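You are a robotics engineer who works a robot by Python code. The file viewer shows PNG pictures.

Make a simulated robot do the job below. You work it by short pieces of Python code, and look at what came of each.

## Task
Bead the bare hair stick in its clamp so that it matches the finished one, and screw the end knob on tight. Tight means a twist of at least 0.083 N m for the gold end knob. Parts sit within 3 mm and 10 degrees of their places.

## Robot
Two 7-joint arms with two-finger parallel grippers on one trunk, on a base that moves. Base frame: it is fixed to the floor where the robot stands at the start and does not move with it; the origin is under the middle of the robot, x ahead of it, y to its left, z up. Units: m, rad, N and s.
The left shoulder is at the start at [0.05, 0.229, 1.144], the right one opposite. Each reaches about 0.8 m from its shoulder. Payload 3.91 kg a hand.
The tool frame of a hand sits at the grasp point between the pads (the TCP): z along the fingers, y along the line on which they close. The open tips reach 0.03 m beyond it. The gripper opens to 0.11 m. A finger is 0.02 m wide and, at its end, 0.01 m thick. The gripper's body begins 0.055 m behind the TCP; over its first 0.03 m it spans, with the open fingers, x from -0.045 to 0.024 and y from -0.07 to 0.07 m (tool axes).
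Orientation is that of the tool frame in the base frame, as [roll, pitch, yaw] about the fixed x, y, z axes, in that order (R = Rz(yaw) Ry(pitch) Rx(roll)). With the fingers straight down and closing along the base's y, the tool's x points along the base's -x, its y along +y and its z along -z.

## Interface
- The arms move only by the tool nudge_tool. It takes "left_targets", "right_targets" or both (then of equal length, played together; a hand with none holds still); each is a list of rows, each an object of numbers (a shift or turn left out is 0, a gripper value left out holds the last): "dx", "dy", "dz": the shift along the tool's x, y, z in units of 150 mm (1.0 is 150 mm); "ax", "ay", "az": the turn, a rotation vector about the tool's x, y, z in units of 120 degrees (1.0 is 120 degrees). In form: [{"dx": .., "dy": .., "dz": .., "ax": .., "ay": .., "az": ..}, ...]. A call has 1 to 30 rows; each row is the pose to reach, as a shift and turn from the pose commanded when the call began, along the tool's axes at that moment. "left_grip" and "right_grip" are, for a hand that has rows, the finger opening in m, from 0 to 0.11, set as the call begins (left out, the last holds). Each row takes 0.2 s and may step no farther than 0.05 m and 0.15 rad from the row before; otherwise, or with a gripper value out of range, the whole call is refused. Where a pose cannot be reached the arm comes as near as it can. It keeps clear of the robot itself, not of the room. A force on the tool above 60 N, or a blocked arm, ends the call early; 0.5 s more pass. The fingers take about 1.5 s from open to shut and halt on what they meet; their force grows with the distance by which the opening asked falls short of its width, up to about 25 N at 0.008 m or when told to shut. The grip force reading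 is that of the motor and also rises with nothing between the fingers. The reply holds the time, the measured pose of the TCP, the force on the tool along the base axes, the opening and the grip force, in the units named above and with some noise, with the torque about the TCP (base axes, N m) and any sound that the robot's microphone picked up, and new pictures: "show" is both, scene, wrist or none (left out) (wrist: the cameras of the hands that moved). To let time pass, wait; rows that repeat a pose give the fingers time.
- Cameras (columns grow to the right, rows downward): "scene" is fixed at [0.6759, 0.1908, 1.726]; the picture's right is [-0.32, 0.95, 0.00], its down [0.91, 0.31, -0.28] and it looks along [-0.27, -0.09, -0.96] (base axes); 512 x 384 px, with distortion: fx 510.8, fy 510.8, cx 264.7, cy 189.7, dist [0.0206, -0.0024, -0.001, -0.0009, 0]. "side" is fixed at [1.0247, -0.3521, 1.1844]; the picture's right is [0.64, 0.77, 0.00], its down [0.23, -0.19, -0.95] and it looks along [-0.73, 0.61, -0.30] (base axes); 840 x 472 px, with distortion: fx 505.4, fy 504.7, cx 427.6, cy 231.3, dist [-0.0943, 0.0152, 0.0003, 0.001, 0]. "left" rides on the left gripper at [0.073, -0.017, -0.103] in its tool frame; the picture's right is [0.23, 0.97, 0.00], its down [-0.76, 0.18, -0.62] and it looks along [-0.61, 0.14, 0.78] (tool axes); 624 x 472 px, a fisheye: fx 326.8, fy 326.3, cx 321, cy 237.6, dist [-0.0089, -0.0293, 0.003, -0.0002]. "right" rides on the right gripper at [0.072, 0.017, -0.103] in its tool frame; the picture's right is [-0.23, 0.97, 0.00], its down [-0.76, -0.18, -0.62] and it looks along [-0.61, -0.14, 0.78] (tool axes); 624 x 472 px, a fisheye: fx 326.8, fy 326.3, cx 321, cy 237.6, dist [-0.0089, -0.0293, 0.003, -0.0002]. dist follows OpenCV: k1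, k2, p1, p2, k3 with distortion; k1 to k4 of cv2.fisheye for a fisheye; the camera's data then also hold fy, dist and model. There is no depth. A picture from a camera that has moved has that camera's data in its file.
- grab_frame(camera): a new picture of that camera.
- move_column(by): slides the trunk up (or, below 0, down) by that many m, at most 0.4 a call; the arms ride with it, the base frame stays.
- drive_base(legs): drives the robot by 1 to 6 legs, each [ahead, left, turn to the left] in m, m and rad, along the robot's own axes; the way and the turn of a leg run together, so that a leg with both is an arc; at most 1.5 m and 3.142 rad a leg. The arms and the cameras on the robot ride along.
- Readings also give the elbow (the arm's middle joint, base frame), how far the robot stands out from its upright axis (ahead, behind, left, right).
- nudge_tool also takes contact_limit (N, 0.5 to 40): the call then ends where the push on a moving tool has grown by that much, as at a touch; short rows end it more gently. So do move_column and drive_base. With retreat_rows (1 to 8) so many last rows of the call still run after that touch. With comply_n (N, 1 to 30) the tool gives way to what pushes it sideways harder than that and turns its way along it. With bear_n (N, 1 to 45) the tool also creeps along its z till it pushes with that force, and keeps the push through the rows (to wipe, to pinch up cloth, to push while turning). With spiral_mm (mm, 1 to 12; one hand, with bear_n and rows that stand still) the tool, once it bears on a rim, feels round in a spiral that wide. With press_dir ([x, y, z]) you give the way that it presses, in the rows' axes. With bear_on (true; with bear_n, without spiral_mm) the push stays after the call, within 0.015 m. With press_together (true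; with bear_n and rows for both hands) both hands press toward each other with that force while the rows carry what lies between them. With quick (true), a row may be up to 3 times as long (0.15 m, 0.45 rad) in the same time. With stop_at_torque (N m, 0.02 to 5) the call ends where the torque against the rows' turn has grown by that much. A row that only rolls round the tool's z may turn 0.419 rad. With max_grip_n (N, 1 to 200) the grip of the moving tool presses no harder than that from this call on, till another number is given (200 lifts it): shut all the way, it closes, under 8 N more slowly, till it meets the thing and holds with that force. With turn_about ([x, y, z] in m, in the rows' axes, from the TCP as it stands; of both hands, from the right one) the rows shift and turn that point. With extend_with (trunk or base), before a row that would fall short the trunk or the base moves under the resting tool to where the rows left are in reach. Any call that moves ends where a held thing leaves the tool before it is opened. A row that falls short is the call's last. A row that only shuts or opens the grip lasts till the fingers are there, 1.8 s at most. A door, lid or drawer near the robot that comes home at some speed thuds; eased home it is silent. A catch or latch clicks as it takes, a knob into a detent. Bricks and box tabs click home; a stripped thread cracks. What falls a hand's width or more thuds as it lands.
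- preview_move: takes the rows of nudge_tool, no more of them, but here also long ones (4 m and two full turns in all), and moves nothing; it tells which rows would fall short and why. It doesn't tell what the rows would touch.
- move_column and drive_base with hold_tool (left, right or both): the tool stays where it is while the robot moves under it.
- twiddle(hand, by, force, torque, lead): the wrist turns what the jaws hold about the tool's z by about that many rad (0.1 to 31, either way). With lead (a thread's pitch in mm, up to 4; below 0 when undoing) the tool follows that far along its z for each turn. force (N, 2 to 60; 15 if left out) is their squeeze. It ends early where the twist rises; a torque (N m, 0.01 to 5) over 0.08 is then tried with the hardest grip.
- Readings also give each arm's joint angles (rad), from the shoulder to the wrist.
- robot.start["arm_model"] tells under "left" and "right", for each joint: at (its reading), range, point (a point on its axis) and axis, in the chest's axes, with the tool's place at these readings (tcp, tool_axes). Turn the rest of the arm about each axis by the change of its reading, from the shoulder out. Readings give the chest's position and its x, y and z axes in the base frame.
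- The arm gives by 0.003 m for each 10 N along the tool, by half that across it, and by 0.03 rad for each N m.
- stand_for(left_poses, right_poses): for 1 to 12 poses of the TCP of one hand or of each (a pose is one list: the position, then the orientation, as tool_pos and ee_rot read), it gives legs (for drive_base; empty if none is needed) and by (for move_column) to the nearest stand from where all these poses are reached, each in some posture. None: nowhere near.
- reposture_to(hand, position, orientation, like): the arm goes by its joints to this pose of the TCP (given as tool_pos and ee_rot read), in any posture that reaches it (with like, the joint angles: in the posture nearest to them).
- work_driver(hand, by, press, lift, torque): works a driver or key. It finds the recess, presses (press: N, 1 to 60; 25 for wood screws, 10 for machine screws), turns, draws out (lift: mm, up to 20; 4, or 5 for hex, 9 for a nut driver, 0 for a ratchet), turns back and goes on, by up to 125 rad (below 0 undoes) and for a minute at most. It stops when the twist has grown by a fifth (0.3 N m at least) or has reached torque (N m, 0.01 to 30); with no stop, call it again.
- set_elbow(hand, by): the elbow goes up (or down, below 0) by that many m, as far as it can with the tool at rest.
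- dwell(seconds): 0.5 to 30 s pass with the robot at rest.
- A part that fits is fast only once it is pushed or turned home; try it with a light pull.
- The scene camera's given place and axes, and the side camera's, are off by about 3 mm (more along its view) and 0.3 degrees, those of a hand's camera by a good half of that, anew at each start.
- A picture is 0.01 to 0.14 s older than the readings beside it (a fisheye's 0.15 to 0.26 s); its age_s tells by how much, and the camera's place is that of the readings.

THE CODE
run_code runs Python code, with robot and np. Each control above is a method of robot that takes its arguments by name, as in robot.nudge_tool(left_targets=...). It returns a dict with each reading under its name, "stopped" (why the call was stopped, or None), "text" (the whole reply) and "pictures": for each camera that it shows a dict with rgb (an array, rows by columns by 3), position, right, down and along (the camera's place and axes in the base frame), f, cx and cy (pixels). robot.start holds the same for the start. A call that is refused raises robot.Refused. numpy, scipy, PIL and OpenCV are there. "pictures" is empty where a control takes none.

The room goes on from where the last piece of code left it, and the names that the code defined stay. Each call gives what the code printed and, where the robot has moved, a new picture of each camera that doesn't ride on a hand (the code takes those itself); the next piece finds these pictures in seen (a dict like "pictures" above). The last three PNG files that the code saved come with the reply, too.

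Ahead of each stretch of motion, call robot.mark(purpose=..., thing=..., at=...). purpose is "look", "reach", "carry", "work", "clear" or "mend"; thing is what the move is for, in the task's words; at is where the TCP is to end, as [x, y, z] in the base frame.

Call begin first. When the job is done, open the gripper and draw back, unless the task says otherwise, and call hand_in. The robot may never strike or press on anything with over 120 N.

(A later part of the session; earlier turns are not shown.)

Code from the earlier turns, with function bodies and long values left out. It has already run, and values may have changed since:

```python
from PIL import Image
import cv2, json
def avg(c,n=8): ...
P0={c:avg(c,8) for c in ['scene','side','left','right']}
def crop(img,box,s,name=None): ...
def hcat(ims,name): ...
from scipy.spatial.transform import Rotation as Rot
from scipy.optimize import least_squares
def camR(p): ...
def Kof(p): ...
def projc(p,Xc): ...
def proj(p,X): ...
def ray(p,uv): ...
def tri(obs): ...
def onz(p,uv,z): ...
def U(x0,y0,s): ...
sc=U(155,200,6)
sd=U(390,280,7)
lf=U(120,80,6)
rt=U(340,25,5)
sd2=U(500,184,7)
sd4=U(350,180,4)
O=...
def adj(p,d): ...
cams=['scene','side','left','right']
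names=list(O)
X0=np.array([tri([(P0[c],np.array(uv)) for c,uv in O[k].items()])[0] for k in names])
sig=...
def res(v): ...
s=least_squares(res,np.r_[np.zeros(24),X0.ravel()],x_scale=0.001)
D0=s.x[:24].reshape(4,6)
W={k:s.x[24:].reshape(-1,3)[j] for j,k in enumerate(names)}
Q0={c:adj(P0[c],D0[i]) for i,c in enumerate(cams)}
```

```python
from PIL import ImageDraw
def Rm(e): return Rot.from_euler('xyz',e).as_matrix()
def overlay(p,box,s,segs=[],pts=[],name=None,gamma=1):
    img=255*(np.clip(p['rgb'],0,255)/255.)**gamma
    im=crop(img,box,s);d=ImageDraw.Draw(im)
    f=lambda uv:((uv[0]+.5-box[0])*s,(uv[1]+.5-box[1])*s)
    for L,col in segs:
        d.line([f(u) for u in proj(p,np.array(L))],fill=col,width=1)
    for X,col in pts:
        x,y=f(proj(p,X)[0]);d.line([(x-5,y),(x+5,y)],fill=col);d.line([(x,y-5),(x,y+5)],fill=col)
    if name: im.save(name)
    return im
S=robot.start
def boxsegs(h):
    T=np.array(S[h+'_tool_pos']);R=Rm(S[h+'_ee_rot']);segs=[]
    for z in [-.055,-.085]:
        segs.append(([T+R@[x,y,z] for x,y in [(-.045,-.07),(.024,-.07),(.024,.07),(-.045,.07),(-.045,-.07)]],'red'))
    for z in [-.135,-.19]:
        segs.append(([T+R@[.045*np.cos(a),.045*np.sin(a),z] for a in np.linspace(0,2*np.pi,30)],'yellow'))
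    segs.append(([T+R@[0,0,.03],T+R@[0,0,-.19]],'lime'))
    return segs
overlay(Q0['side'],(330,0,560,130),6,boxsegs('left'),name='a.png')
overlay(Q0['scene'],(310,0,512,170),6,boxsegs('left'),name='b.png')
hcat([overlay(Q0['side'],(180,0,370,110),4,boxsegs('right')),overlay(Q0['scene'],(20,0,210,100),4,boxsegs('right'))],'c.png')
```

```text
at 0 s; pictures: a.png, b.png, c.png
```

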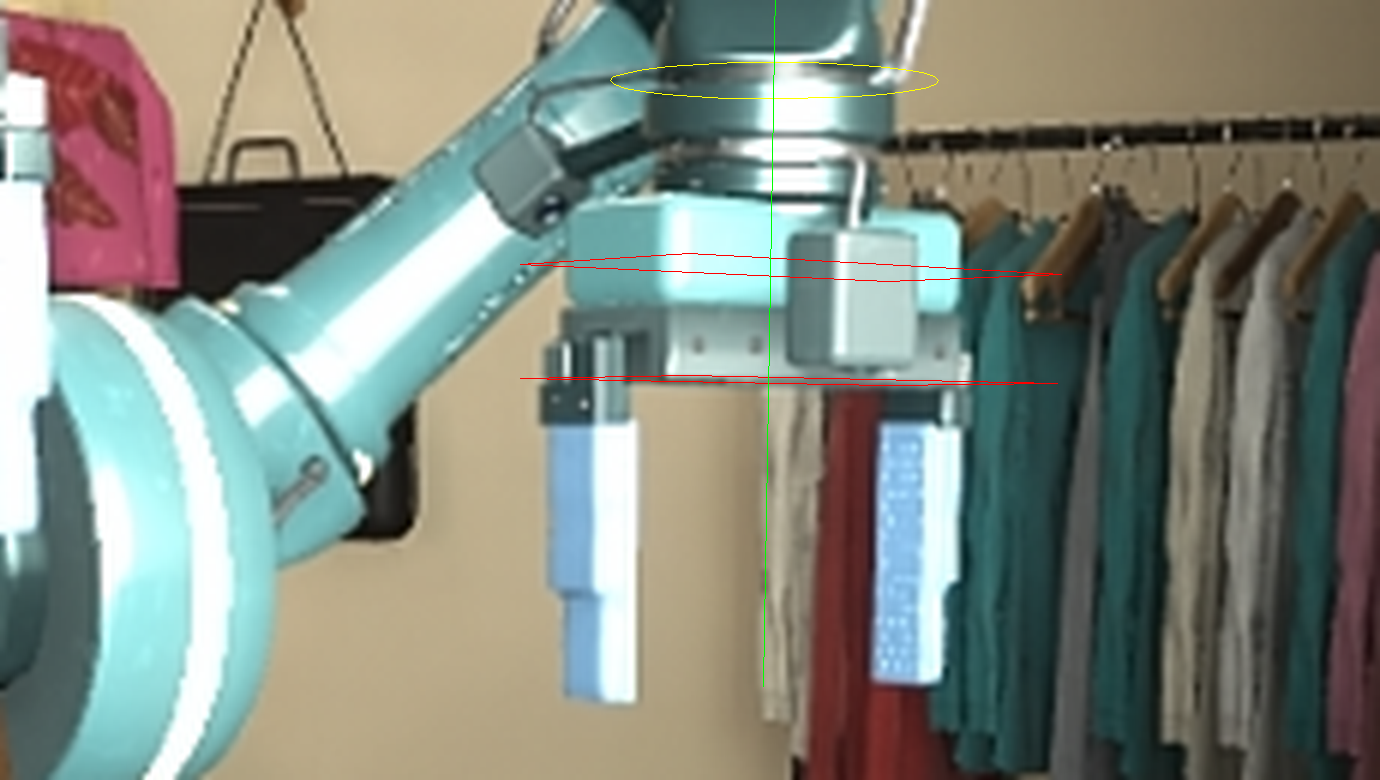

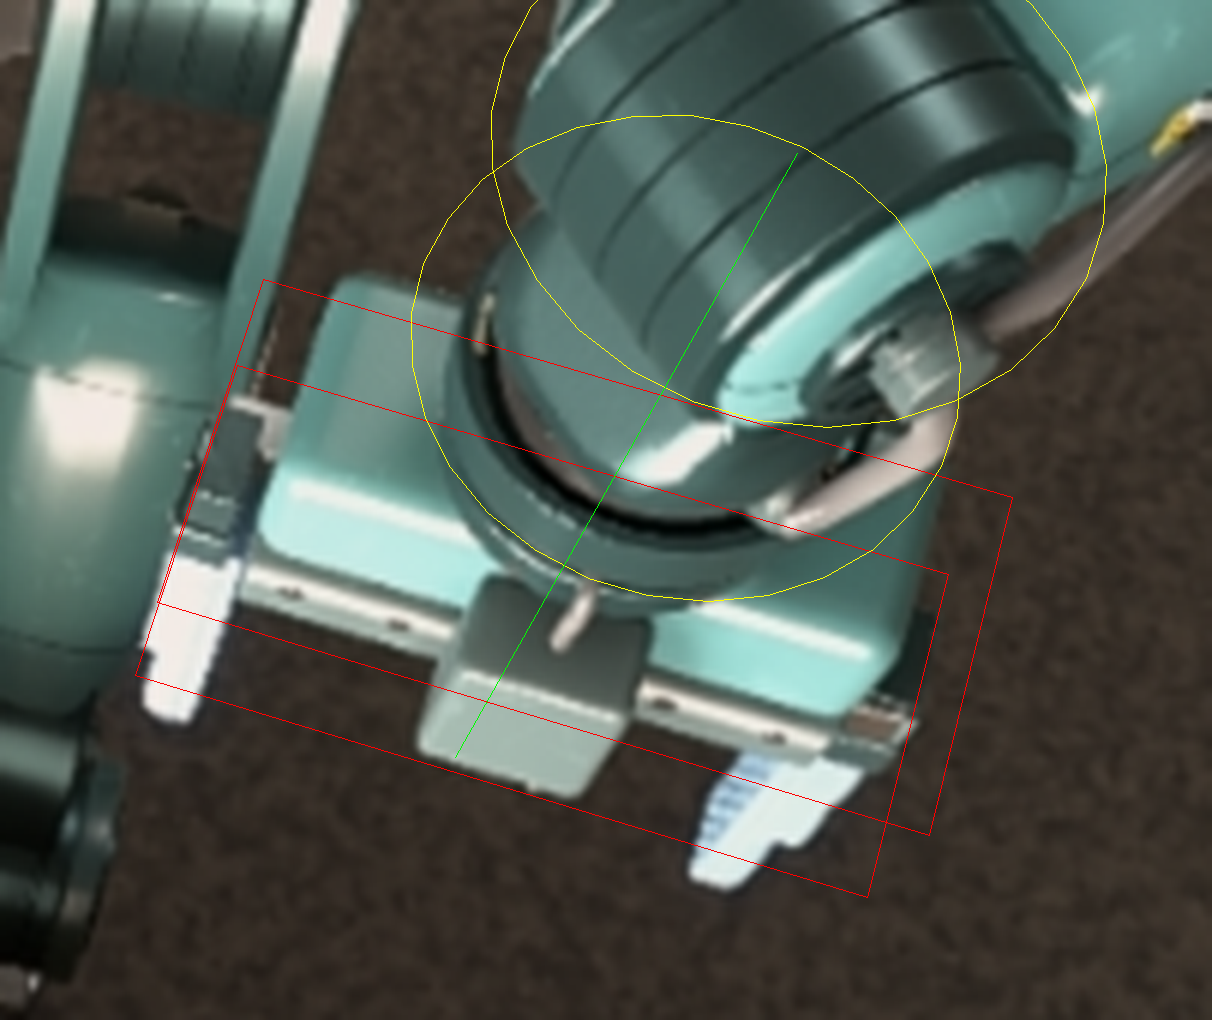

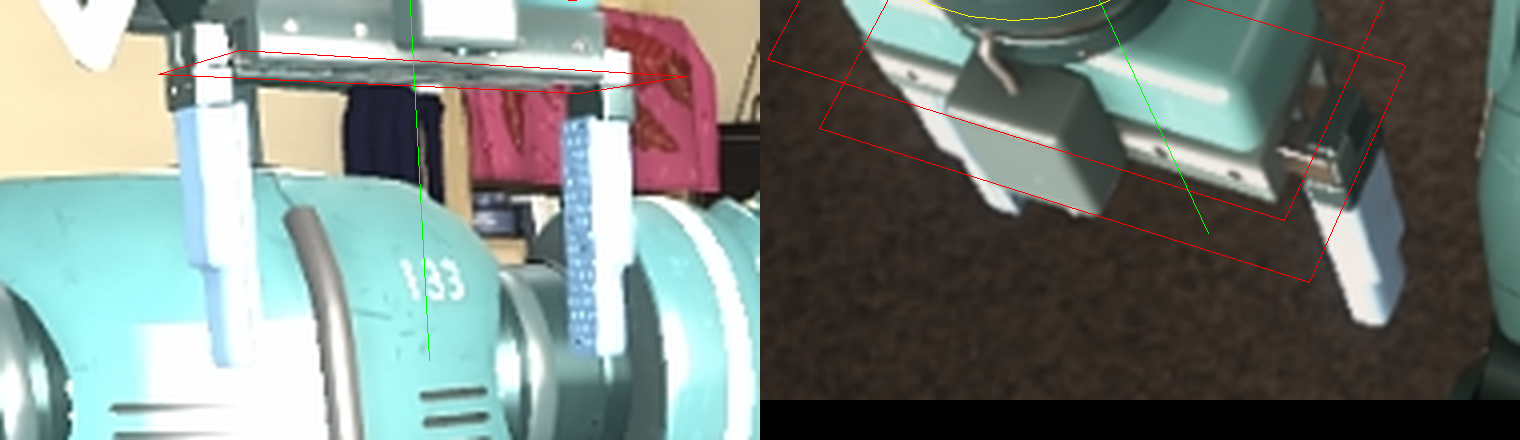

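```python
AM=robot.start['arm_model']
def fk(h,q,chest):
    m=AM[h];R=np.eye(3);t=np.zeros(3);pts=[];axs=[]
    for i in range(7):
        p=np.array(m['point'][i]);a=np.array(m['axis'][i]);a=a/np.linalg.norm(a)
        pts.append(R@p+t+chest);axs.append(R@a)
        Ri=Rot.from_rotvec(a*(q[i]-m['at'][i])).as_matrix()
        t=t+R@(p-Ri@p);R=R@Ri
    return R@np.array(m['tcp'])+t+chest,R@np.array(m['tool_axes']).T,np.array(pts),np.array(axs)
print(fk('left',S['left_joint angles'],np.array(S['chest position'])))
for uv in [(18,208),(150,203),(300,197),(500,188)]: print('edge',onz(Q0['scene'],uv,0.76))
print('corner',tri([(Q0['left'],np.array((524,60))),(Q0['side'],np.array((511,250)))]))
print('knee L',tri([(Q0['scene'],np.array((330,38))),(Q0['side'],np.array((318,296)))]))
print('wheel L',tri([(Q0['scene'],np.array((308,150))),(Q0['side'],np.array((340,385)))]))
print('chair',onz(Q0['right'],(216,97),0.85),onz(Q0['left'],(123,57),0.85),tri([(Q0['right'],np.array((216,97))),(Q0['left'],np.array((123,57)))]))
def down(yaw): return Rot.from_euler('z',yaw).as_matrix()@np.diag([-1.,1,-1])
poses=[list(np.r_[W[k][:2],0.81])+[np.pi,0,np.pi] for k in ['goldA','goldB','red','white','teal','orange','pink','blue','cone','knob']]+[[.587,.197,1.06,np.pi,0,np.pi]]
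print(robot.stand_for(left_poses=[[float(x) for x in p] for p in poses]))
print(robot.preview_move(left_targets=[dict(dx=-1.0,dy=-0.95,dz=2.2)]))
crop(P0['side']['rgb'],(0,0,840,472),2,'a.png',)
im=overlay(Q0['scene'],(0,0,512,384),3,name='b.png',gamma=0.6)
```

```text
(array([0.3702, 0.2531, 1.144 ]), array([[-1.    , -0.0006,  0.0014],
       [-0.0006,  1.    , -0.0009],
       [-0.0014, -0.0009, -1.    ]]), array([[0.05  , 0.1649, 1.1426],
       [0.05  , 0.2293, 1.1426],
       [0.0722, 0.2978, 1.2015],
       [0.1417, 0.4488, 1.3425],
       [0.2223, 0.3932, 1.3486],
       [0.37  , 0.2533, 1.334 ],
       [0.37  , 0.2532, 1.279 ]]), array([[ 0.    , -1.    ,  0.    ],
       [ 0.9355,  0.    , -0.3532],
       [-0.239 , -0.7363, -0.633 ],
       [ 0.4117,  0.5136, -0.7528],
       [-0.724 ,  0.686 ,  0.0721],
       [-0.6878, -0.7259, -0.0003],
       [-0.0014,  0.0009,  1.    ]]))
edge [ 0.5933 -0.3433  0.76  ]
edge [ 0.5018 -0.1053  0.76  ]
edge [0.3958 0.1691 0.76  ]
edge [0.2517 0.537  0.76  ]
corner (array([0.2405, 0.5668, 0.7563]), [array([0.2, 0.3]), array([-0.2,  0.1])])
knee L (array([-0.0014,  0.1319,  0.6794]), [array([4. , 7.9]), array([-7.9, -3.2])])
wheel L (array([0.1817, 0.1257, 0.5144]), [array([-5.3, -8.9]), array([11.5,  2.7])])
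chair [ 0.4054 -0.2267  0.85  ] [ 0.3708 -0.0144  0.85  ] (array([ 0.5279, -0.5426,  0.0106]), [array([-0.4, -0.8]), array([-0. ,  0.8])])
{'stopped': None, 'text': 'legs: [[0.15, -0.075, 0.0]]\nby: -0.1', 'legs': [[0.15, -0.075, 0.0]], 'by': -0.1, 'pictures': {}}
{'stopped': None, 'text': 'left hand would fall short: row 1 (row 1: joint 1, 2 at its end (1 is at the shoulder); short by 0.146 m and 0.0 rad; another posture of the arm reaches the last pose; with extend_with the robot looks for a place from which the rows are in reach)', 'left hand would fall short': 'row 1 (row 1: joint 1, 2 at its end (1 is at the shoulder); short by 0.146 m and 0.0 rad; another posture of the arm reaches the last pose; with extend_with the robot looks for a place from which the rows are in reach)', 'pictures': {}}
at 0 s; pictures: scene, side, a.png, b.png
```

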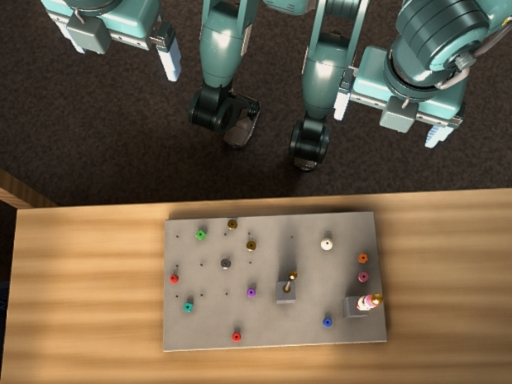

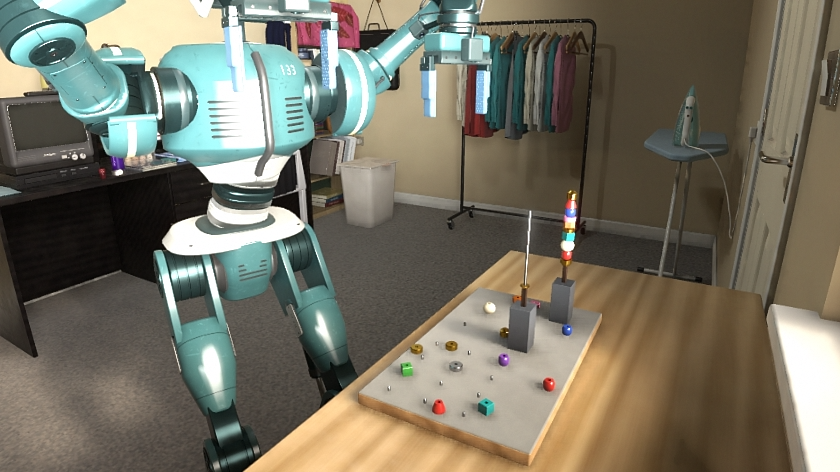

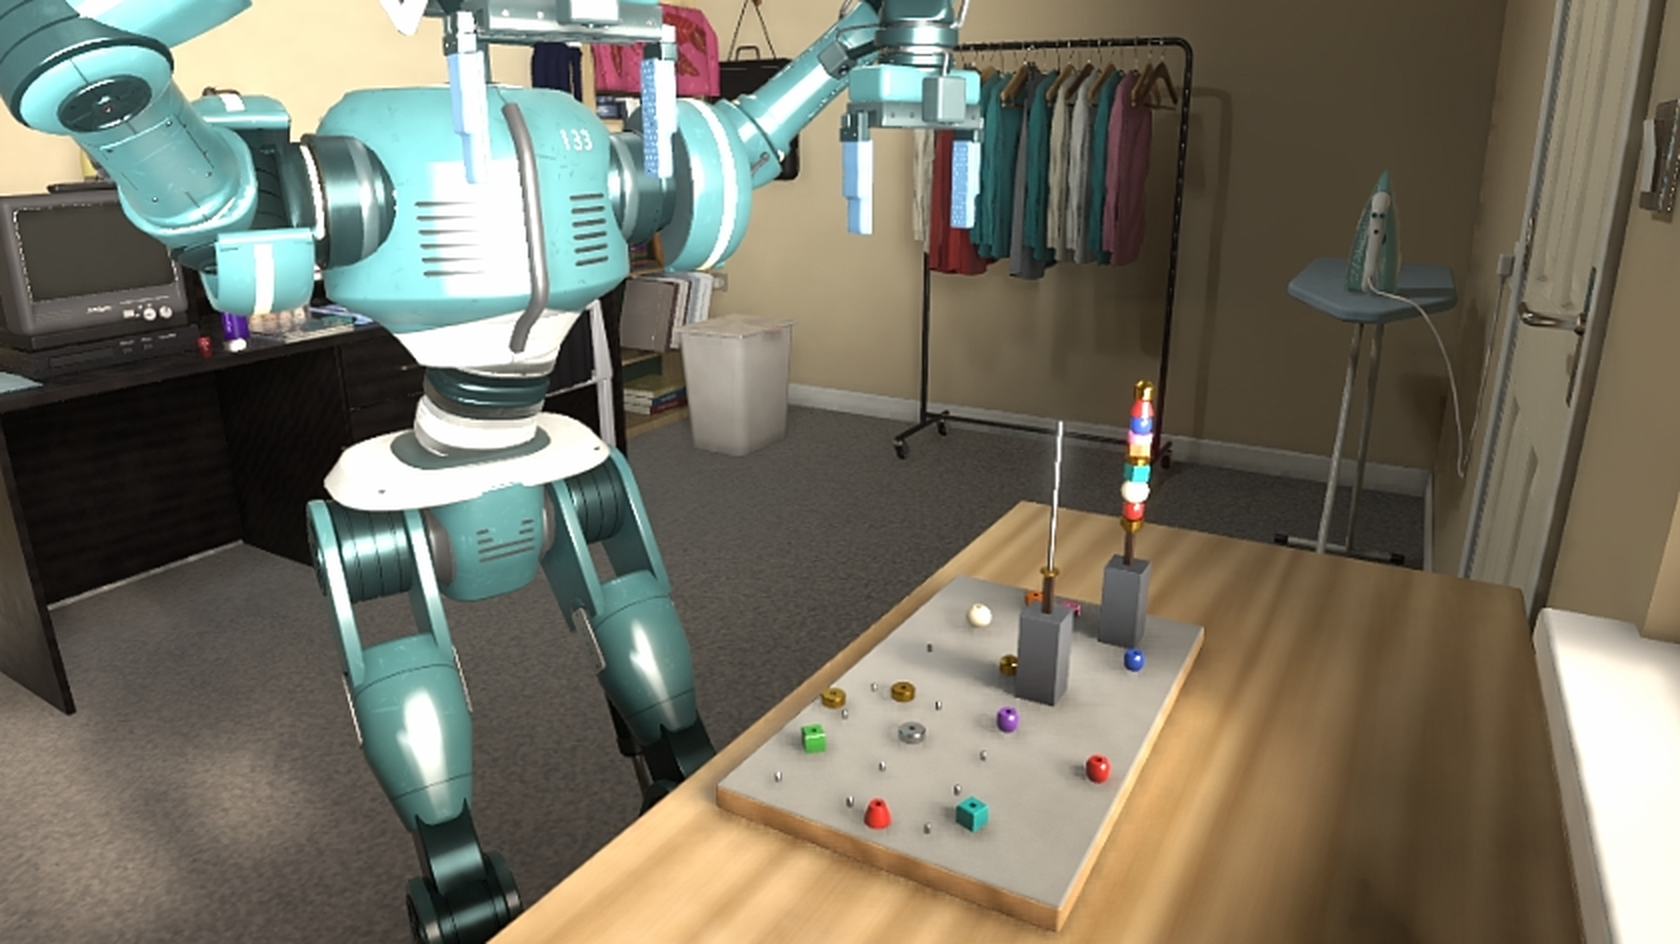

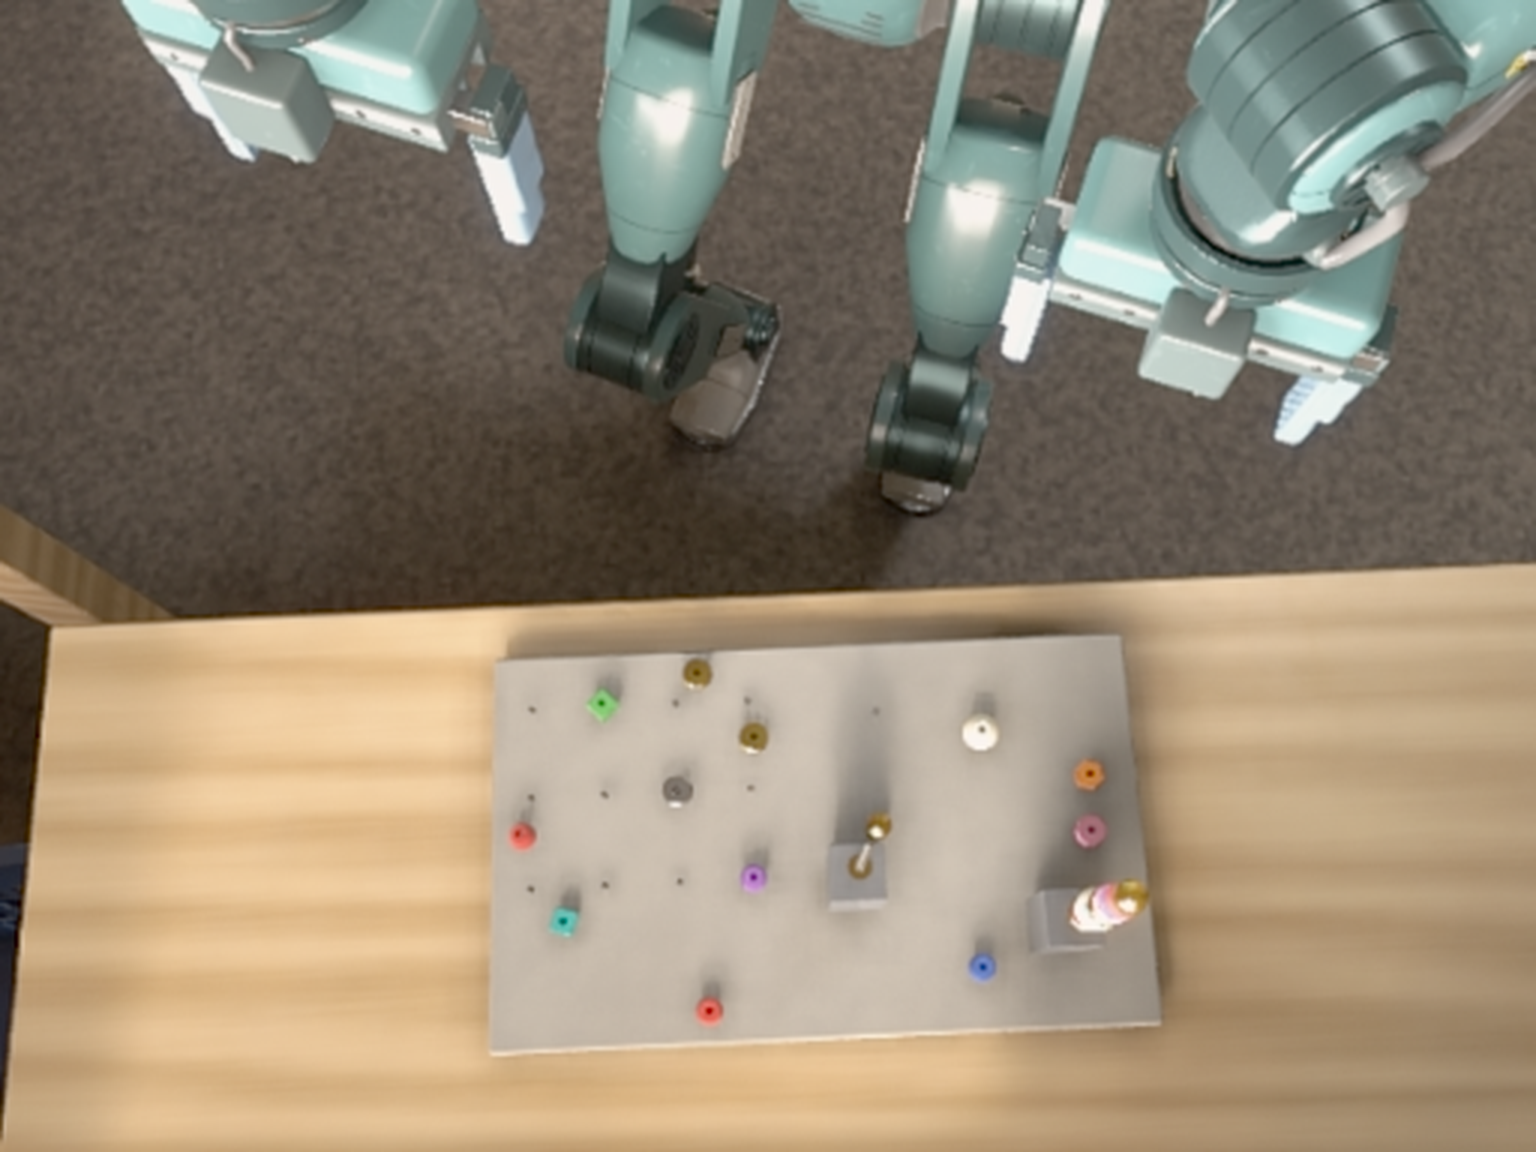

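```python
def Rz(a): return Rot.from_euler('z',a).as_matrix()
def fkw(h,q,chest,head):
    T,R,p,a=fk(h,q,np.zeros(3));B=Rz(head)
    return B@T+chest,B@R,p@B.T+chest,a@B.T
def ik(h,q,T,R,chest,head,it=60,up=0):
    q=np.array(q,float);rg=np.array(AM[h]['range'])
    for i in range(it):
        T0,R0,p,a=fkw(h,q,chest,head)
        e=np.r_[T-T0,Rot.from_matrix(R@R0.T).as_rotvec()]
        J=np.r_[np.cross(a,T0-p).T,a.T]
        dq=J.T@np.linalg.solve(J@J.T+1e-5*np.eye(6),e)
        if up and i<it-10:
            g=np.r_[np.cross(a[:3],p[3]-p[:3])[:,2],0,0,0,0]
            dq+=(np.eye(7)-np.linalg.pinv(J)@J)@g*up
        dq*=min(1,0.15/max(1e-9,np.abs(dq).max()))
        q=np.clip(q+dq,rg[:,0]+.02,rg[:,1]-.02)
        if not up and np.abs(e).max()<1e-5:break
    return q,np.abs(e).max()
ZB=0.778
eu=np.array([0.932,0.362,0]);ev=np.array([-0.362,0.932,0])
def obstacles(rod,fin,filled=0.99):
    pts=[];
    for z in np.arange(.848,.9981,.005): pts.append([rod[0],rod[1],z,0.011 if z<filled else .002])
    for z in np.arange(.848,1.0,.005): pts.append([fin[0],fin[1],z,0.011 if z<.99 else .009])
    for c in (rod,fin):
        for a in (-1,0,1):
            for b in (-1,0,1):
                for z in np.arange(.778,.8481,.007): pts.append(list(np.r_[c[:2],z]+.0155*(a*eu+b*ev))+[0])
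    return np.array(pts)
def sdbox(P,lo,hi):
    c=(np.array(lo)+hi)/2;h=(np.array(hi)-lo)/2;d=np.abs(P-c)-h
    return np.linalg.norm(np.maximum(d,0),axis=1)+np.minimum(d.max(1),0)
def sdcap(P,a,b,r):
    a=np.array(a);b=np.array(b);t=np.clip((P-a)@(b-a)/max(1e-12,(b-a)@(b-a)),0,1)
    return np.linalg.norm(P-a-t[:,None]*(b-a),axis=1)-r
def clear(T,R,gap,OB,elbow=None):
    P=(OB[:,:3]-T)@R;g=gap/2
    Pa=P.copy();Pa[:,1]=np.abs(Pa[:,1])
    d=dict(tip=sdbox(Pa,[-.01,g,-.0],[.01,g+.01,.03]),fing=sdbox(Pa,[-.012,g,-.066],[.012,g+.016,.002]),
      body=sdbox(P,[-.024,-.056,-.102],[.024,.056,-.055]),box=sdbox(P,[-.045,-.017,-.097],[-.02,.017,-.056]),
      wr=sdcap(P,[0,0,-.11],[0,0,-.19],.036),wj=sdcap(P,[0,0,-.19],[0,0,-.19],.05),
      cam=sdcap(P,[.03,.008,-.118],[.082,.019,-.112],.022))
    if elbow is not None: d['fore']=sdcap(OB[:,:3],T-R[:,2]*.19,elbow,.045)
    d={k:float((v-OB[:,3]).min()) for k,v in d.items()};k=min(d,key=d.get)
    return round(d[k],4),k
def ori(yaw,tilt=0):  # tilt>0: wrist leans to tool +x (camera side)
    return down(np.radians(yaw))@Rot.from_euler('y',-np.radians(tilt)).as_matrix()
print(ori(0,20))
OB=obstacles(W['collar'],W['knobF'])
for k in ['blue','pink','knob']:
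    print(k)
    for tilt in [-25,-18,-12,-6,0,6,12,18,25]:
        row=[]
        for yaw in range(-120,151,15):
            R=ori(yaw,tilt);T=np.r_[W[k][:2],ZB+.006]-R[:,2]*.025
            row.append(clear(T,R,.034,OB)[0]*1000)
        print(tilt,np.round(row).astype(int))
print(list(range(-120,151,15)))
```

```text
[[-0.9397  0.      0.342 ]
 [ 0.      1.      0.    ]
 [-0.342   0.     -0.9397]]
blue
-25 [-36 -59 -39 -15  -4   6   2  -3  -6  -6  -3  -2 -10 -19 -27 -34 -30 -41 -34]
-18 [-29 -37 -30 -15  -3  -7 -16 -22 -17  -7  -1  -7 -17 -21 -29 -26 -38 -46 -41]
-12 [-11 -15 -12  -5   0 -12 -26 -26 -14  -4  -3 -15 -17 -21 -23 -33 -44 -52 -47]
-6 [-14  -2   8   8  -3 -16 -29 -24 -11  -1 -11 -16 -17 -21 -20 -25 -29 -30 -29]
0 [-17 -11  -8  -8  -8 -19 -31 -20  -8  -8 -18 -16 -17 -11 -26  -8  -8  -8  -8]
6 [-17 -21 -20 -25 -29 -30 -30 -26 -22 -20 -18 -16 -14 -14 -28  -5   2   4   3]
12 [-17 -21 -23 -33 -44 -52 -47 -36 -25 -23 -18 -16 -11 -17 -26  -5   6  10  12]
18 [-17 -21 -29 -26 -38 -46 -41 -29 -30 -23 -18 -13 -29 -37 -30 -15  -3   7  15]
25 [-10 -19 -27 -34 -30 -41 -34 -33 -30 -22 -13 -13 -36 -59 -39 -15  -4   6  16]
pink
-25 [  4   8  -2  -9 -16 -27 -25 -36 -42 -27 -29 -21 -12  -7   6  10  12  16  22]
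-18 [  4   3  -6  -9 -16 -23 -32 -48 -54 -39 -23 -21 -12  -7  -3   8  12  16  17]
-12 [  8  -5  -6  -9 -16 -21 -32 -41 -43 -36 -26 -19 -12  -7  -6   2  11  16  12]
-6 [  0  -7  -6  -9 -13 -14 -18 -20 -21 -19 -16 -10 -12  -7  -6  -6   8  16   9]
0 [-8 -7 -6 -9  0  1  1  1  1  1  1  1 -8 -7 -6 -9  0  1  1]
6 [-12  -7  -6  -6   8  14  10  13  14  11  12  14   0  -7  -6  -9 -13 -14 -18]
12 [-12  -7  -6   2  11  16  18  22  23  20  18  20   9  -5  -6  -9 -16 -21 -32]
18 [-12  -7  -3   8  12  16  22  28  32  29  25  20  15   3  -6  -9 -16 -23 -32]
25 [-12  -7   6  10  12  16  22  27  32  31  25  20  14  12  -2  -9 -16 -27 -25]
knob
-25 [-17 -13 -10 -12 -18 -24 -27 -29 -29 -27 -25 -19 -14 -30 -25  -6  -1   1   4]
-18 [-14  -9 -12 -20 -27 -32 -33 -40 -41 -32 -33 -28 -20 -13  -5  -1  -1   1   0]
-12 [-10 -12 -19 -28 -32 -32 -42 -50 -51 -43 -34 -32 -29 -21 -13  -4  -1   1  -3]
-6 [-11 -19 -29 -32 -29 -34 -39 -42 -43 -40 -35 -30 -31 -30 -21 -13  -6  -3  -6]
0 [-22 -29 -29 -22 -22 -22 -22 -22 -22 -22 -22 -22 -22 -29 -29 -22 -22 -22 -22]
6 [-31 -30 -21 -13  -6  -4 -12 -10  -9 -12  -6  -5 -11 -19 -29 -32 -29 -34 -39]
12 [-29 -21 -22  -4  -1  -4  -4  -1  -1  -3  -5   0  -3 -12 -19 -28 -32 -32 -42]
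18 [-20 -13 -30  -1  -1   1   5   9   9   7   3  -1  -2  -6 -12 -20 -27 -32 -33]
25 [-14 -30 -27  -6  -1   1   4   9  14   9   4  -1  -2  -3  -6 -12 -18 -24 -27]
[-120, -105, -90, -75, -60, -45, -30, -15, 0, 15, 30, 45, 60, 75, 90, 105, 120, 135, 150]
at 0 s; pictures: none, as the robot has not moved
```

```python
for tilt in [6,9,12,15,18,25]:
    row=[]
    for yaw in range(120,241,10):
        R=ori(yaw,tilt);T=np.r_[W['blue'][:2],ZB+.006]-R[:,2]*.025
        c=clear(T,R,.034,OB);row.append('%d%s'%(c[0]*1000,c[1]))
    print(tilt,row)
plan=[('goldB',0,0),('red',-60,0),('white',0,0),('teal',0,0),('goldA',0,0),('orange',0,0),('pink',0,10),('blue',-200,15),('cone',0,0),('knob',0,22)]
def simstand(u,v,dz,head,up=0,verbose=False):
    chest=np.r_[W['collar'][:2],1.1426+dz]+u*eu+v*ev
    q=np.array(S['right_joint angles']);T,R,_,_=fkw('right',q,chest,head);cur=(T,np.degrees(head),0)
    out=[]
    def go(T,yaw,tilt):
        nonlocal q,cur
        em=0
        for s in np.linspace(0,1,9)[1:]:
            q,e=ik('right',q,cur[0]+(T-cur[0])*s,ori(cur[1]+(yaw-cur[1])*s,cur[2]+(tilt-cur[2])*s),chest,head,it=25,up=up);em=max(e,em)
        cur=(T,yaw,tilt);return em
    for k,yaw,tilt in plan:
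        R=ori(yaw,tilt);T=np.r_[W[k][:2],ZB+.006]-R[:,2]*.025
        e0=go(T+[0,0,.24],yaw,tilt);e=go(T,yaw,tilt);el=fkw('right',q,chest,head)[2][3]
        c=clear(T,R,.034,OB,el);q1=q.copy()
        go(T+[0,0,.24],yaw,tilt);e2=go(np.r_[W['collar'][:2],1.05],0,tilt)
        out.append((k,c,round(max(e0,e,e2),3)))
        if verbose: print(k,c,np.round([e0,e,e2],3),el.round(2),q1.round(2),q.round(2))
    return chest,out
for u,v,dz in [(-.44,.17,.1),(-.40,.2,.12)]:
    print(u,v,dz,simstand(u,v,dz,.37,verbose=True)[0])
```

```text
6 ['2box', '3box', '4box', '3box', '0box', '2box', '7box', '3tip', '-2body', '-11body', '-15body', '-15body', '-16body']
9 ['6box', '8box', '8box', '7box', '5box', '5box', '7tip', '3tip', '0fing', '-6body', '-14body', '-15body', '-16body']
12 ['5wj', '6body', '11body', '12box', '9box', '8box', '7tip', '3tip', '1fing', '-2body', '-11body', '-15body', '-16body']
15 ['0body', '6body', '10body', '15body', '14box', '11tip', '7tip', '3tip', '2fing', '-1fing', '-7body', '-14body', '-16body']
18 ['-3body', '5body', '9body', '15body', '14tip', '11tip', '7tip', '3tip', '3tip', '0fing', '-2body', '-11body', '-16body']
25 ['-3body', '3body', '9body', '15body', '14tip', '10tip', '6tip', '2tip', '3tip', '2fing', '-1fing', '-2fing', '-9body']
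goldB (0.0375, 'body') [0. 0. 0.] [ 0.49 -0.16  1.13] [ 1.02  0.92 -1.73  1.91 -2.13  1.14 -1.63] [ 1.48  0.76 -1.47  1.87 -1.62  1.63 -1.67]
red (0.0437, 'cam') [0. 0. 0.] [ 0.52 -0.08  1.12] [ 1.1   0.66 -1.59  1.23 -1.84  1.16 -1.1 ] [ 1.48  0.76 -1.47  1.87 -1.62  1.63 -1.67]
white (0.0525, 'fore') [0. 0. 0.] [ 0.52 -0.03  1.1 ] [ 1.07  0.5  -1.79  1.79 -2.13  1.25 -1.34] [ 1.48  0.76 -1.47  1.87 -1.62  1.63 -1.67]
teal (0.099, 'body') [0. 0. 0.] [ 0.49 -0.16  1.15] [ 1.07  0.94 -1.63  1.43 -1.82  1.08 -2.21] [ 1.48  0.76 -1.47  1.87 -1.62  1.63 -1.67]
goldA (0.0839, 'body') [0. 0. 0.] [ 0.47 -0.2   1.15] [ 0.98  1.07 -1.77  2.03 -2.21  1.09 -1.62] [ 1.49  0.76 -1.47  1.87 -1.62  1.63 -1.67]
orange (0.0332, 'box') [0. 0. 0.] [0.52 0.04 1.1 ] [ 1.11  0.28 -1.79  1.57 -2.04  1.25 -1.36] [ 1.48  0.76 -1.47  1.87 -1.62  1.63 -1.67]
pink (0.0198, 'box') [0. 0. 0.] [0.52 0.05 1.11] [ 1.13  0.24 -1.83  1.54 -2.19  1.26 -1.28] [ 1.52  0.77 -1.52  1.99 -1.78  1.6  -1.56]
blue (-0.0095, 'fore') [0. 0. 0.] [0.52 0.02 1.09] [ 1.05  0.32 -1.48  1.   -1.69  1.29  1.37] [ 1.53  0.78 -1.56  2.04 -1.86  1.59 -1.51]
cone (0.1276, 'body') [0. 0. 0.] [ 0.47 -0.2   1.17] [ 1.11  1.1  -1.76  1.61 -1.84  0.99 -2.16] [ 1.54  0.76 -1.54  1.87 -1.59  1.59 -1.67]
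knob (0.0139, 'tip') [0. 0. 0.] [ 0.52 -0.06  1.12] [ 1.13  0.59 -1.94  1.86 -2.54  1.26 -1.15] [ 1.58  0.77 -1.64  2.11 -1.98  1.57 -1.42]
-0.44 0.17 0.1 [0.1149 0.1963 1.2426]
goldB (0.0375, 'body') [0. 0. 0.] [ 0.49 -0.14  1.16] [ 0.94  1.03 -1.77  1.97 -2.23  1.06 -1.62] [ 1.43  0.91 -1.48  2.05 -1.66  1.59 -1.64]
red (0.0437, 'cam') [0. 0. 0.] [ 0.53 -0.08  1.14] [ 1.03  0.79 -1.61  1.36 -1.88  1.09 -1.07] [ 1.43  0.91 -1.48  2.05 -1.66  1.59 -1.64]
white (0.0505, 'fore') [0. 0. 0.] [ 0.53 -0.03  1.11] [ 0.99  0.61 -1.82  1.9  -2.25  1.22 -1.3 ] [ 1.43  0.91 -1.48  2.05 -1.66  1.59 -1.64]
teal (0.099, 'body') [0. 0. 0.] [ 0.5  -0.14  1.17] [ 1.02  1.05 -1.67  1.5  -1.85  0.98 -2.22] [ 1.43  0.91 -1.48  2.05 -1.66  1.59 -1.64]
goldA (0.0839, 'body') [0.023 0.005 0.   ] [ 0.47 -0.18  1.18] [ 0.92  1.18 -1.84  2.07 -2.31  0.99 -1.61] [ 1.44  0.91 -1.49  2.05 -1.65  1.59 -1.64]
orange (0.0332, 'box') [0. 0. 0.] [0.54 0.04 1.11] [ 1.05  0.38 -1.83  1.71 -2.15  1.23 -1.28] [ 1.44  0.91 -1.49  2.05 -1.65  1.59 -1.64]
pink (0.0198, 'box') [0. 0. 0.] [0.54 0.06 1.11] [ 1.07  0.34 -1.87  1.68 -2.3   1.26 -1.19] [ 1.46  0.92 -1.54  2.16 -1.83  1.57 -1.54]
blue (-0.0032, 'fore') [0. 0. 0.] [0.54 0.02 1.1 ] [ 0.98  0.46 -1.49  1.21 -1.74  1.24  1.43] [ 1.48  0.92 -1.58  2.21 -1.92  1.56 -1.48]
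cone (0.1276, 'body') [0. 0. 0.] [ 0.48 -0.18  1.2 ] [ 1.07  1.2  -1.83  1.65 -1.87  0.88 -2.18] [ 1.5   0.92 -1.57  2.05 -1.63  1.55 -1.64]
knob (0.0139, 'tip') [0. 0. 0.] [ 0.54 -0.05  1.13] [ 1.04  0.7  -1.97  1.94 -2.68  1.25 -1.11] [ 1.52  0.92 -1.66  2.28 -2.05  1.56 -1.39]
-0.4 0.2 0.12 [0.1414 0.2387 1.2626]
at 0 s; pictures: none, as the robot has not moved
```

```python
plan[7]=('blue',-205,15)
for u,v,dz in [(-.42,.17,.11),(-.42,.23,.11)]:
    print(u,v,dz,simstand(u,v,dz,.37,up=0.02,verbose=True)[0])
```

```text
goldB (0.0375, 'body') [0. 0. 0.] [ 0.53 -0.13  1.18] [ 1.24  0.88 -2.08  1.95 -2.13  0.98 -1.47] [ 1.97  0.71 -2.1   1.95 -1.38  1.22 -1.64]
red (0.0437, 'cam') [0. 0. 0.] [ 0.57 -0.01  1.23] [ 1.56  0.47 -2.53  1.31 -1.22  0.65 -1.06] [ 2.26  0.49 -2.5   1.95 -1.11  0.91 -1.76]
white (0.0544, 'box') [0.    0.006 0.   ] [0.56 0.09 1.24] [ 1.6   0.13 -2.55  1.82 -1.88  0.63 -0.93] [ 2.29  0.45 -2.55  1.95 -1.05  0.87 -1.79]
teal (0.099, 'body') [0. 0. 0.] [ 0.55 -0.1   1.24] [ 1.59  0.76 -2.54  1.49 -1.43  0.62 -2.12] [ 2.25  0.5  -2.49  1.95 -1.11  0.91 -1.76]
goldA (0.0839, 'body') [0. 0. 0.] [ 0.54 -0.13  1.23] [ 1.53  0.85 -2.54  2.06 -2.24  0.75 -1.25] [ 2.2   0.56 -2.41  1.95 -1.18  0.99 -1.72]
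orange (0.0332, 'box') [0.    0.004 0.   ] [0.54 0.16 1.25] [ 1.61 -0.09 -2.55  1.61 -1.56  0.59 -1.1 ] [ 2.29  0.45 -2.55  1.95 -1.05  0.87 -1.79]
pink (0.0198, 'box') [0.    0.007 0.001] [0.53 0.17 1.24] [ 1.6  -0.13 -2.55  1.58 -1.78  0.69 -0.9 ] [ 2.32  0.44 -2.55  2.07 -1.33  0.81 -1.51]
blue (0.0156, 'box') [0. 0. 0.] [0.56 0.09 1.22] [ 1.51  0.14 -2.55  1.12 -0.66  0.72  1.27] [ 2.27  0.5  -2.46  2.12 -1.54  0.91 -1.35]
cone (0.1276, 'body') [0. 0. 0.] [ 0.53 -0.15  1.24] [ 1.61  0.95 -2.55  1.66 -1.66  0.63 -2.03] [ 2.2   0.55 -2.42  1.95 -1.17  0.98 -1.72]
knob (0.0139, 'tip') [0.001 0.001 0.001] [0.57 0.05 1.22] [ 1.53  0.27 -2.55  1.89 -2.43  0.96 -0.63] [ 2.33  0.39 -2.55  2.19 -1.7   0.84 -1.14]
-0.42 0.17 0.11 [0.1336 0.2035 1.2526]
goldB (0.0375, 'body') [0. 0. 0.] [ 0.48 -0.12  1.18] [ 1.19  1.06 -2.01  1.93 -2.1   0.95 -1.68] [ 1.85  0.93 -1.96  1.97 -1.48  1.36 -1.77]
red (0.0437, 'cam') [0. 0. 0.] [ 0.54 -0.01  1.21] [ 1.48  0.66 -2.35  1.26 -1.35  0.75 -1.19] [ 2.25  0.71 -2.5   1.97 -1.22  1.01 -1.86]
white (0.0544, 'box') [0.    0.001 0.   ] [0.55 0.08 1.24] [ 1.58  0.35 -2.55  1.9  -1.99  0.67 -1.03] [ 2.28  0.68 -2.55  1.97 -1.18  0.97 -1.87]
teal (0.099, 'body') [0. 0. 0.] [ 0.52 -0.07  1.24] [ 1.58  0.86 -2.53  1.39 -1.32  0.64 -2.37] [ 2.27  0.7  -2.53  1.97 -1.2   0.99 -1.87]
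goldA (0.0839, 'body') [0. 0. 0.] [ 0.49 -0.13  1.23] [ 1.54  1.07 -2.54  2.02 -2.18  0.72 -1.53] [ 2.17  0.79 -2.38  1.97 -1.29  1.1  -1.82]
orange (0.0332, 'box') [0.    0.001 0.   ] [0.54 0.16 1.25] [ 1.61  0.11 -2.55  1.72 -1.73  0.61 -1.09] [ 2.28  0.68 -2.55  1.97 -1.18  0.97 -1.87]
pink (0.0198, 'box') [0.    0.002 0.001] [0.53 0.17 1.24] [ 1.6   0.07 -2.55  1.7  -1.95  0.7  -0.89] [ 2.31  0.7  -2.55  2.09 -1.46  0.93 -1.63]
blue (0.0156, 'box') [0. 0. 0.] [0.55 0.1  1.22] [ 1.52  0.28 -2.54  1.17 -0.7   0.73  1.18] [ 2.31  0.7  -2.55  2.15 -1.6   0.93 -1.5 ]
cone (0.1276, 'body') [0. 0. 0.] [ 0.49 -0.12  1.24] [ 1.6   1.05 -2.55  1.55 -1.51  0.63 -2.31] [ 2.23  0.74 -2.46  1.97 -1.25  1.05 -1.84]
knob (0.0139, 'tip') [0. 0. 0.] [0.55 0.03 1.22] [ 1.51  0.5  -2.55  1.94 -2.55  0.94 -0.75] [ 2.31  0.69 -2.55  2.23 -1.81  0.96 -1.31]
-0.42 0.23 0.11 [0.1119 0.2595 1.2526]
at 0 s; pictures: none, as the robot has not moved
```

```python
for uv in [(400,40),(176,81)]:
    f=onz(Q0['left'],uv,0.0);print('table foot',f,(f-W['collar'])@eu,(f-W['collar'])@ev)
robot.mark(purpose='reach',thing='gold spacer bead',at=[0.538,0.269,1.30])
r=robot.move_column(by=0.11);print(r['text'])
PV=[]
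PV.append(avg('right',3))
r=robot.drive_base(legs=[[0.163,0.164,0.37]]);print(r['text'])
p=avg('right',4);PV.append(p);print(p['position'])
crop(p['rgb'],(0,0,624,472),2,'a.png')
```

```text
table foot [0.2958 0.5358 0.    ] -0.14844650641672635 0.42087194178988835
table foot [ 0.6238 -0.2796  0.    ] -0.13783367712754754 -0.45781877738825116
t: 1.9
left_tool_pos: [0.3704, 0.2529, 1.2541]
left_ee_rot: [-3.141, 0.0, -3.14]
left_wrist_force: [-0.7, 0.7, 0.1]
left_moment: [0.0, 0.01, 0.0]
left_finger_gap: 0.1101
left_grasp_force: 0.1
left_joint angles: [-0.361, 2.313, 0.709, 1.958, 2.285, -1.496, 0.759]
left_elbow: [0.1423, 0.449, 1.4517]
right_tool_pos: [0.411, -0.0749, 1.3043]
right_ee_rot: [-3.14, 0.0, -3.141]
right_wrist_force: [-0.7, 0.0, -0.8]
right_moment: [0.03, -0.03, 0.01]
right_finger_gap: 0.1102
right_grasp_force: 0.1
right_joint angles: [1.923, 0.391, -1.248, 1.571, -1.211, 2.007, -1.827]
right_elbow: [0.3228, -0.331, 1.3599]
trunk travel left (down, up): [-0.474, 0.029]
robot x, y, heading: [-0.0012, 0.0018, -0.002]
stands out: [0.455, 0.295, 0.523, 0.397]
chest position: [-0.0006, -0.0002, 1.253]
chest axes: [[1.0, 0.0, -0.0002], [0.0, 1.0, 0.0], [0.0002, 0.0, 1.0]]
t: 4.3
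left_tool_pos: [0.3853, 0.5579, 1.2535]
left_ee_rot: [-3.141, 0.0, -2.781]
left_wrist_force: [0.3, 0.2, -0.1]
left_moment: [-0.03, -0.01, -0.06]
left_finger_gap: 0.1101
left_grasp_force: 0.0
left_joint angles: [-0.361, 2.314, 0.709, 1.958, 2.286, -1.497, 0.759]
left_elbow: [0.1021, 0.6595, 1.4526]
right_tool_pos: [0.5382, 0.2656, 1.3039]
right_ee_rot: [3.141, 0.0, -2.78]
right_wrist_force: [-0.1, -0.6, -0.6]
right_moment: [-0.02, -0.04, 0.03]
right_finger_gap: 0.1102
right_grasp_force: 0.0
right_joint angles: [1.923, 0.391, -1.246, 1.569, -1.211, 2.009, -1.827]
right_elbow: [0.5476, -0.0031, 1.361]
trunk travel left (down, up): [-0.474, 0.029]
robot x, y, heading: [0.129, 0.1962, 0.361]
stands out: [0.455, 0.295, 0.523, 0.397]
chest position: [0.1285, 0.1897, 1.2532]
chest axes: [[0.9356, 0.3531, -0.0003], [-0.3531, 0.9356, -0.0005], [0.0001, 0.0006, 1.0]]
[0.4642 0.2557 1.4078]
at 4 s; pictures: scene, side, a.png
```

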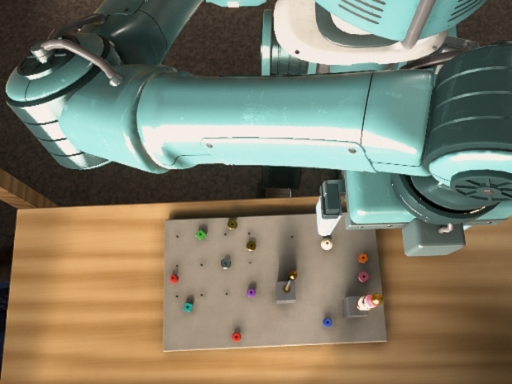

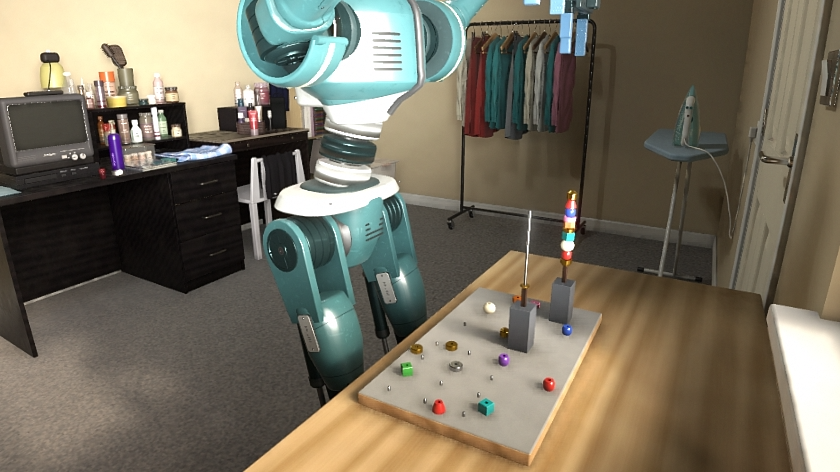

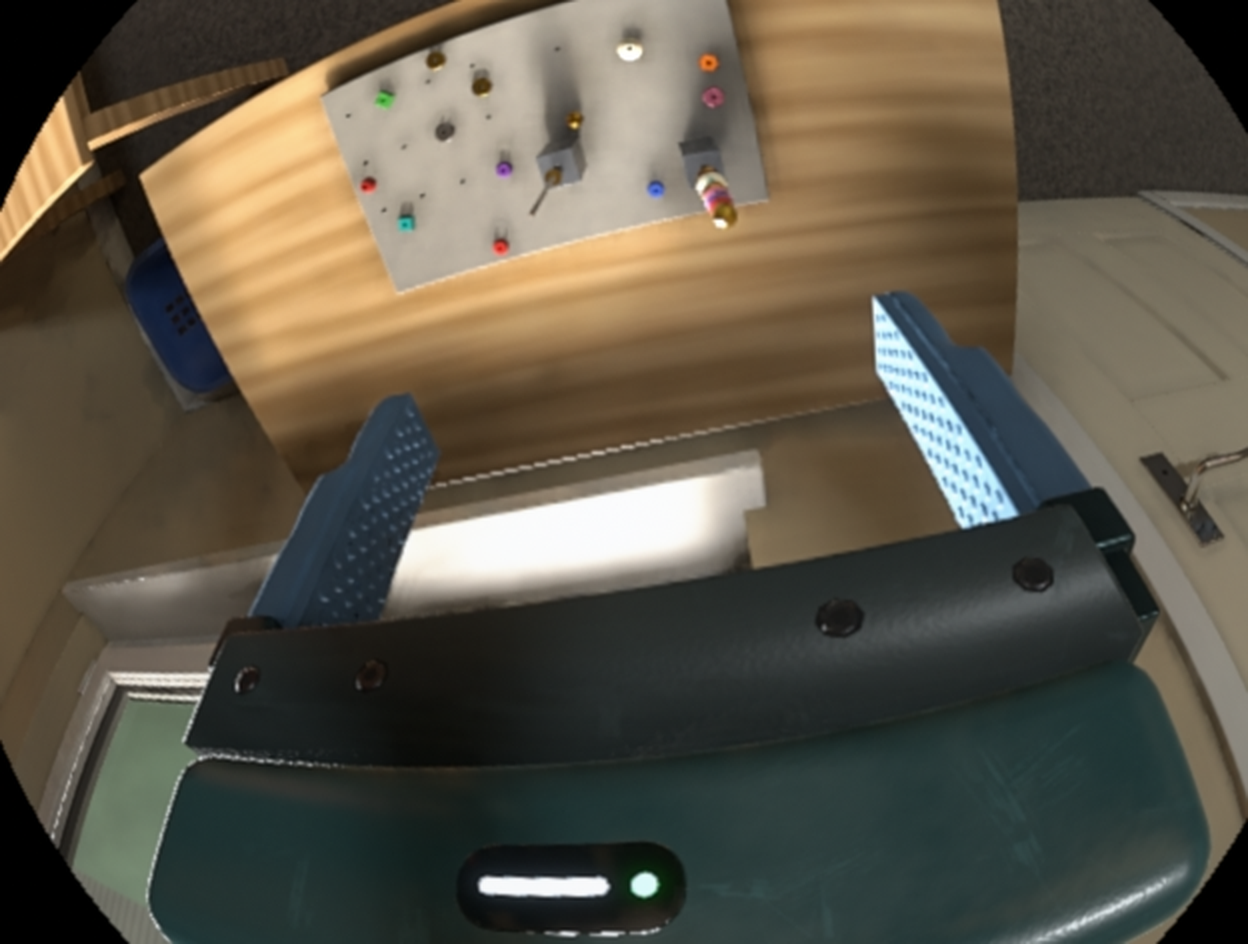

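```python
LOG=[];last=r
def logpose(r):
    global last
    last=r
    p=robot.grab_frame(camera='right')['pictures']['right']
    LOG.append((np.array(r['right_tool_pos']),Rm(r['right_ee_rot']),p['position'].copy(),camR(p)))
LOG.append((np.array(S['right_tool_pos']),Rm(S['right_ee_rot']),P0['right']['position'],camR(P0['right'])))
logpose(r)
def mount():
    Rc=Rot.from_matrix([a[1].T@a[3] for a in LOG]).mean().as_matrix()
    tc=np.mean([Rc@a[3].T@(a[2]-a[0]) for a in LOG],0)
    return tc,Rc
TC,RC=mount();print(TC,RC)
TC=np.array([0.0725,0.017,-0.1035])
def tool(p=None):
    if p is None:p=robot.grab_frame(camera='right')['pictures']['right']
    R=camR(p)@RC.T;return p['position']-R@TC,R
def brief(r):
    T,R=tool()
    print('t',r['t'],'stop',r['stopped'],'T',T,'z',R[:,2],'yaw %.1f'%np.degrees(np.arctan2(-R[0,1],R[1,1])),'F',r['right_wrist_force'],'gap',r['right_finger_gap'],'gf',r['right_grasp_force'],'\n  q',r['right_joint angles'],'el',r['right_elbow'],'ch',r['chest position'])
    known=('t:','left_','right_tool','right_ee','right_wrist_force','right_moment','right_finger','right_grasp','right_joint','right_elbow','trunk','robot x','stands','chest')
    for l in r['text'].split('\n'):
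        if not l.startswith(known):print('  >>',l)
def torow(T0,R0,T,R):
    d=R0.T@(T-T0)/.15;a=Rot.from_matrix(R0.T@R).as_rotvec()/np.radians(120)
    return dict(zip(['dx','dy','dz','ax','ay','az'],map(float,np.r_[d,a])))
def mkpath(T0,R0,wps,step=.04,astep=.135,blend=0.03):
    # polyline through the waypoints, corners rounded, eased at both ends
    Ts=[T0];Rs=[Rot.from_matrix(R0)]
    for T,R in wps:
        T=np.array(T,float);a=Ts[-1];Ra=Rs[-1];rv=(Ra.inv()*Rot.from_matrix(R)).as_rotvec()
        n=max(2,int(40*max(np.linalg.norm(T-a)/step,np.linalg.norm(rv)/astep)))
        for s in np.linspace(0,1,n+1)[1:]:Ts.append(a+(T-a)*s);Rs.append(Ra*Rot.from_rotvec(rv*s))
    Ts=np.array(Ts);N=len(Ts);w=int(40*blend/step)
    Ts=np.array([Ts[i-min(w,i,N-1-i):i+min(w,i,N-1-i)+1].mean(0) for i in range(N)])
    n=int(np.ceil((N-1)/40+0.9))
    if N<12: wt=np.ones(1)
    else:
        wt=np.ones(n);wt[0]=.6;wt[-1]=.5
    idx=np.round(np.cumsum(wt)/wt.sum()*(N-1)).astype(int)
    return [(Ts[i],Rs[i].as_matrix()) for i in idx]
def chk(path,gap,T0,R0):
    q=np.array(last['right_joint angles']);ch=np.array(last['chest position']);hd=np.arctan2(last['chest axes'][0][1],last['chest axes'][0][0]);out=[];em=0
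    for T,R in path:
        q,e=ik('right',q,T,R,ch,hd);em=max(e,em)
        out.append(clear(T,R,gap,OB,fkw('right',q,ch,hd)[2][3]))
    i=int(np.argmin([o[0] for o in out]));return out[i],i,em,q
def move(wps,grip=None,step=.04,astep=.135,blend=.03,minclear=.005,dry=False,**kw):
    T0,R0=tool();path=mkpath(T0,R0,wps,step,astep,blend)
    c=chk(path,grip if grip else last['right_finger_gap'],T0,R0);print('rows',len(path),'clear',c)
    if dry:return path
    assert c[0][0]>minclear and c[2]<.003
    if grip is not None:kw['right_grip']=grip
    while path:
        part,path=path[:30],path[30:]
        r=robot.nudge_tool(right_targets=[torow(T0,R0,T,R) for T,R in part],**kw)
        T0,R0=part[-1]
        if r['stopped']:break
    logpose(r);brief(r);return r
OB=obstacles(W['collar'],W['knobF'],filled=.885)
robot.mark(purpose='reach',thing='gold spacer bead',at=[0.5214,0.1108,0.81])
r=move([([0.53,0.20,1.07],ori(21))],grip=0.034)
p=avg('right',4);PV.append(p)
overlay(p,(100,0,560,330),3,pts=[(W[k],'lime') for k in W],name='a.png')
```

```text
[ 0.0719  0.0163 -0.1034] [[-0.2288 -0.7614 -0.6066]
 [ 0.9735 -0.1793 -0.1421]
 [-0.0006 -0.623   0.7822]]
rows 7 clear ((0.0572, 'tip'), 6, np.float64(4.471685984106935e-06), array([ 1.4974,  0.7252, -1.4645,  2.0803, -1.5908,  1.6476, -1.7957]))
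t 6.1 stop None T [0.5275 0.2002 1.0715] z [ 0.0012  0.0058 -1.    ] yaw 21.3 F [0.5, 0.5, -0.9] gap 0.034 gf 0.1 
  q [1.677, 0.73, -1.663, 2.091, -1.517, 1.506, -1.794] el [0.5488, -0.1007, 1.2795] ch [0.1285, 0.1893, 1.2533]
  >> right joints allow a turn about the tool's z of: [4.712, -1.222]
at 6 s; pictures: scene, side, a.png
```

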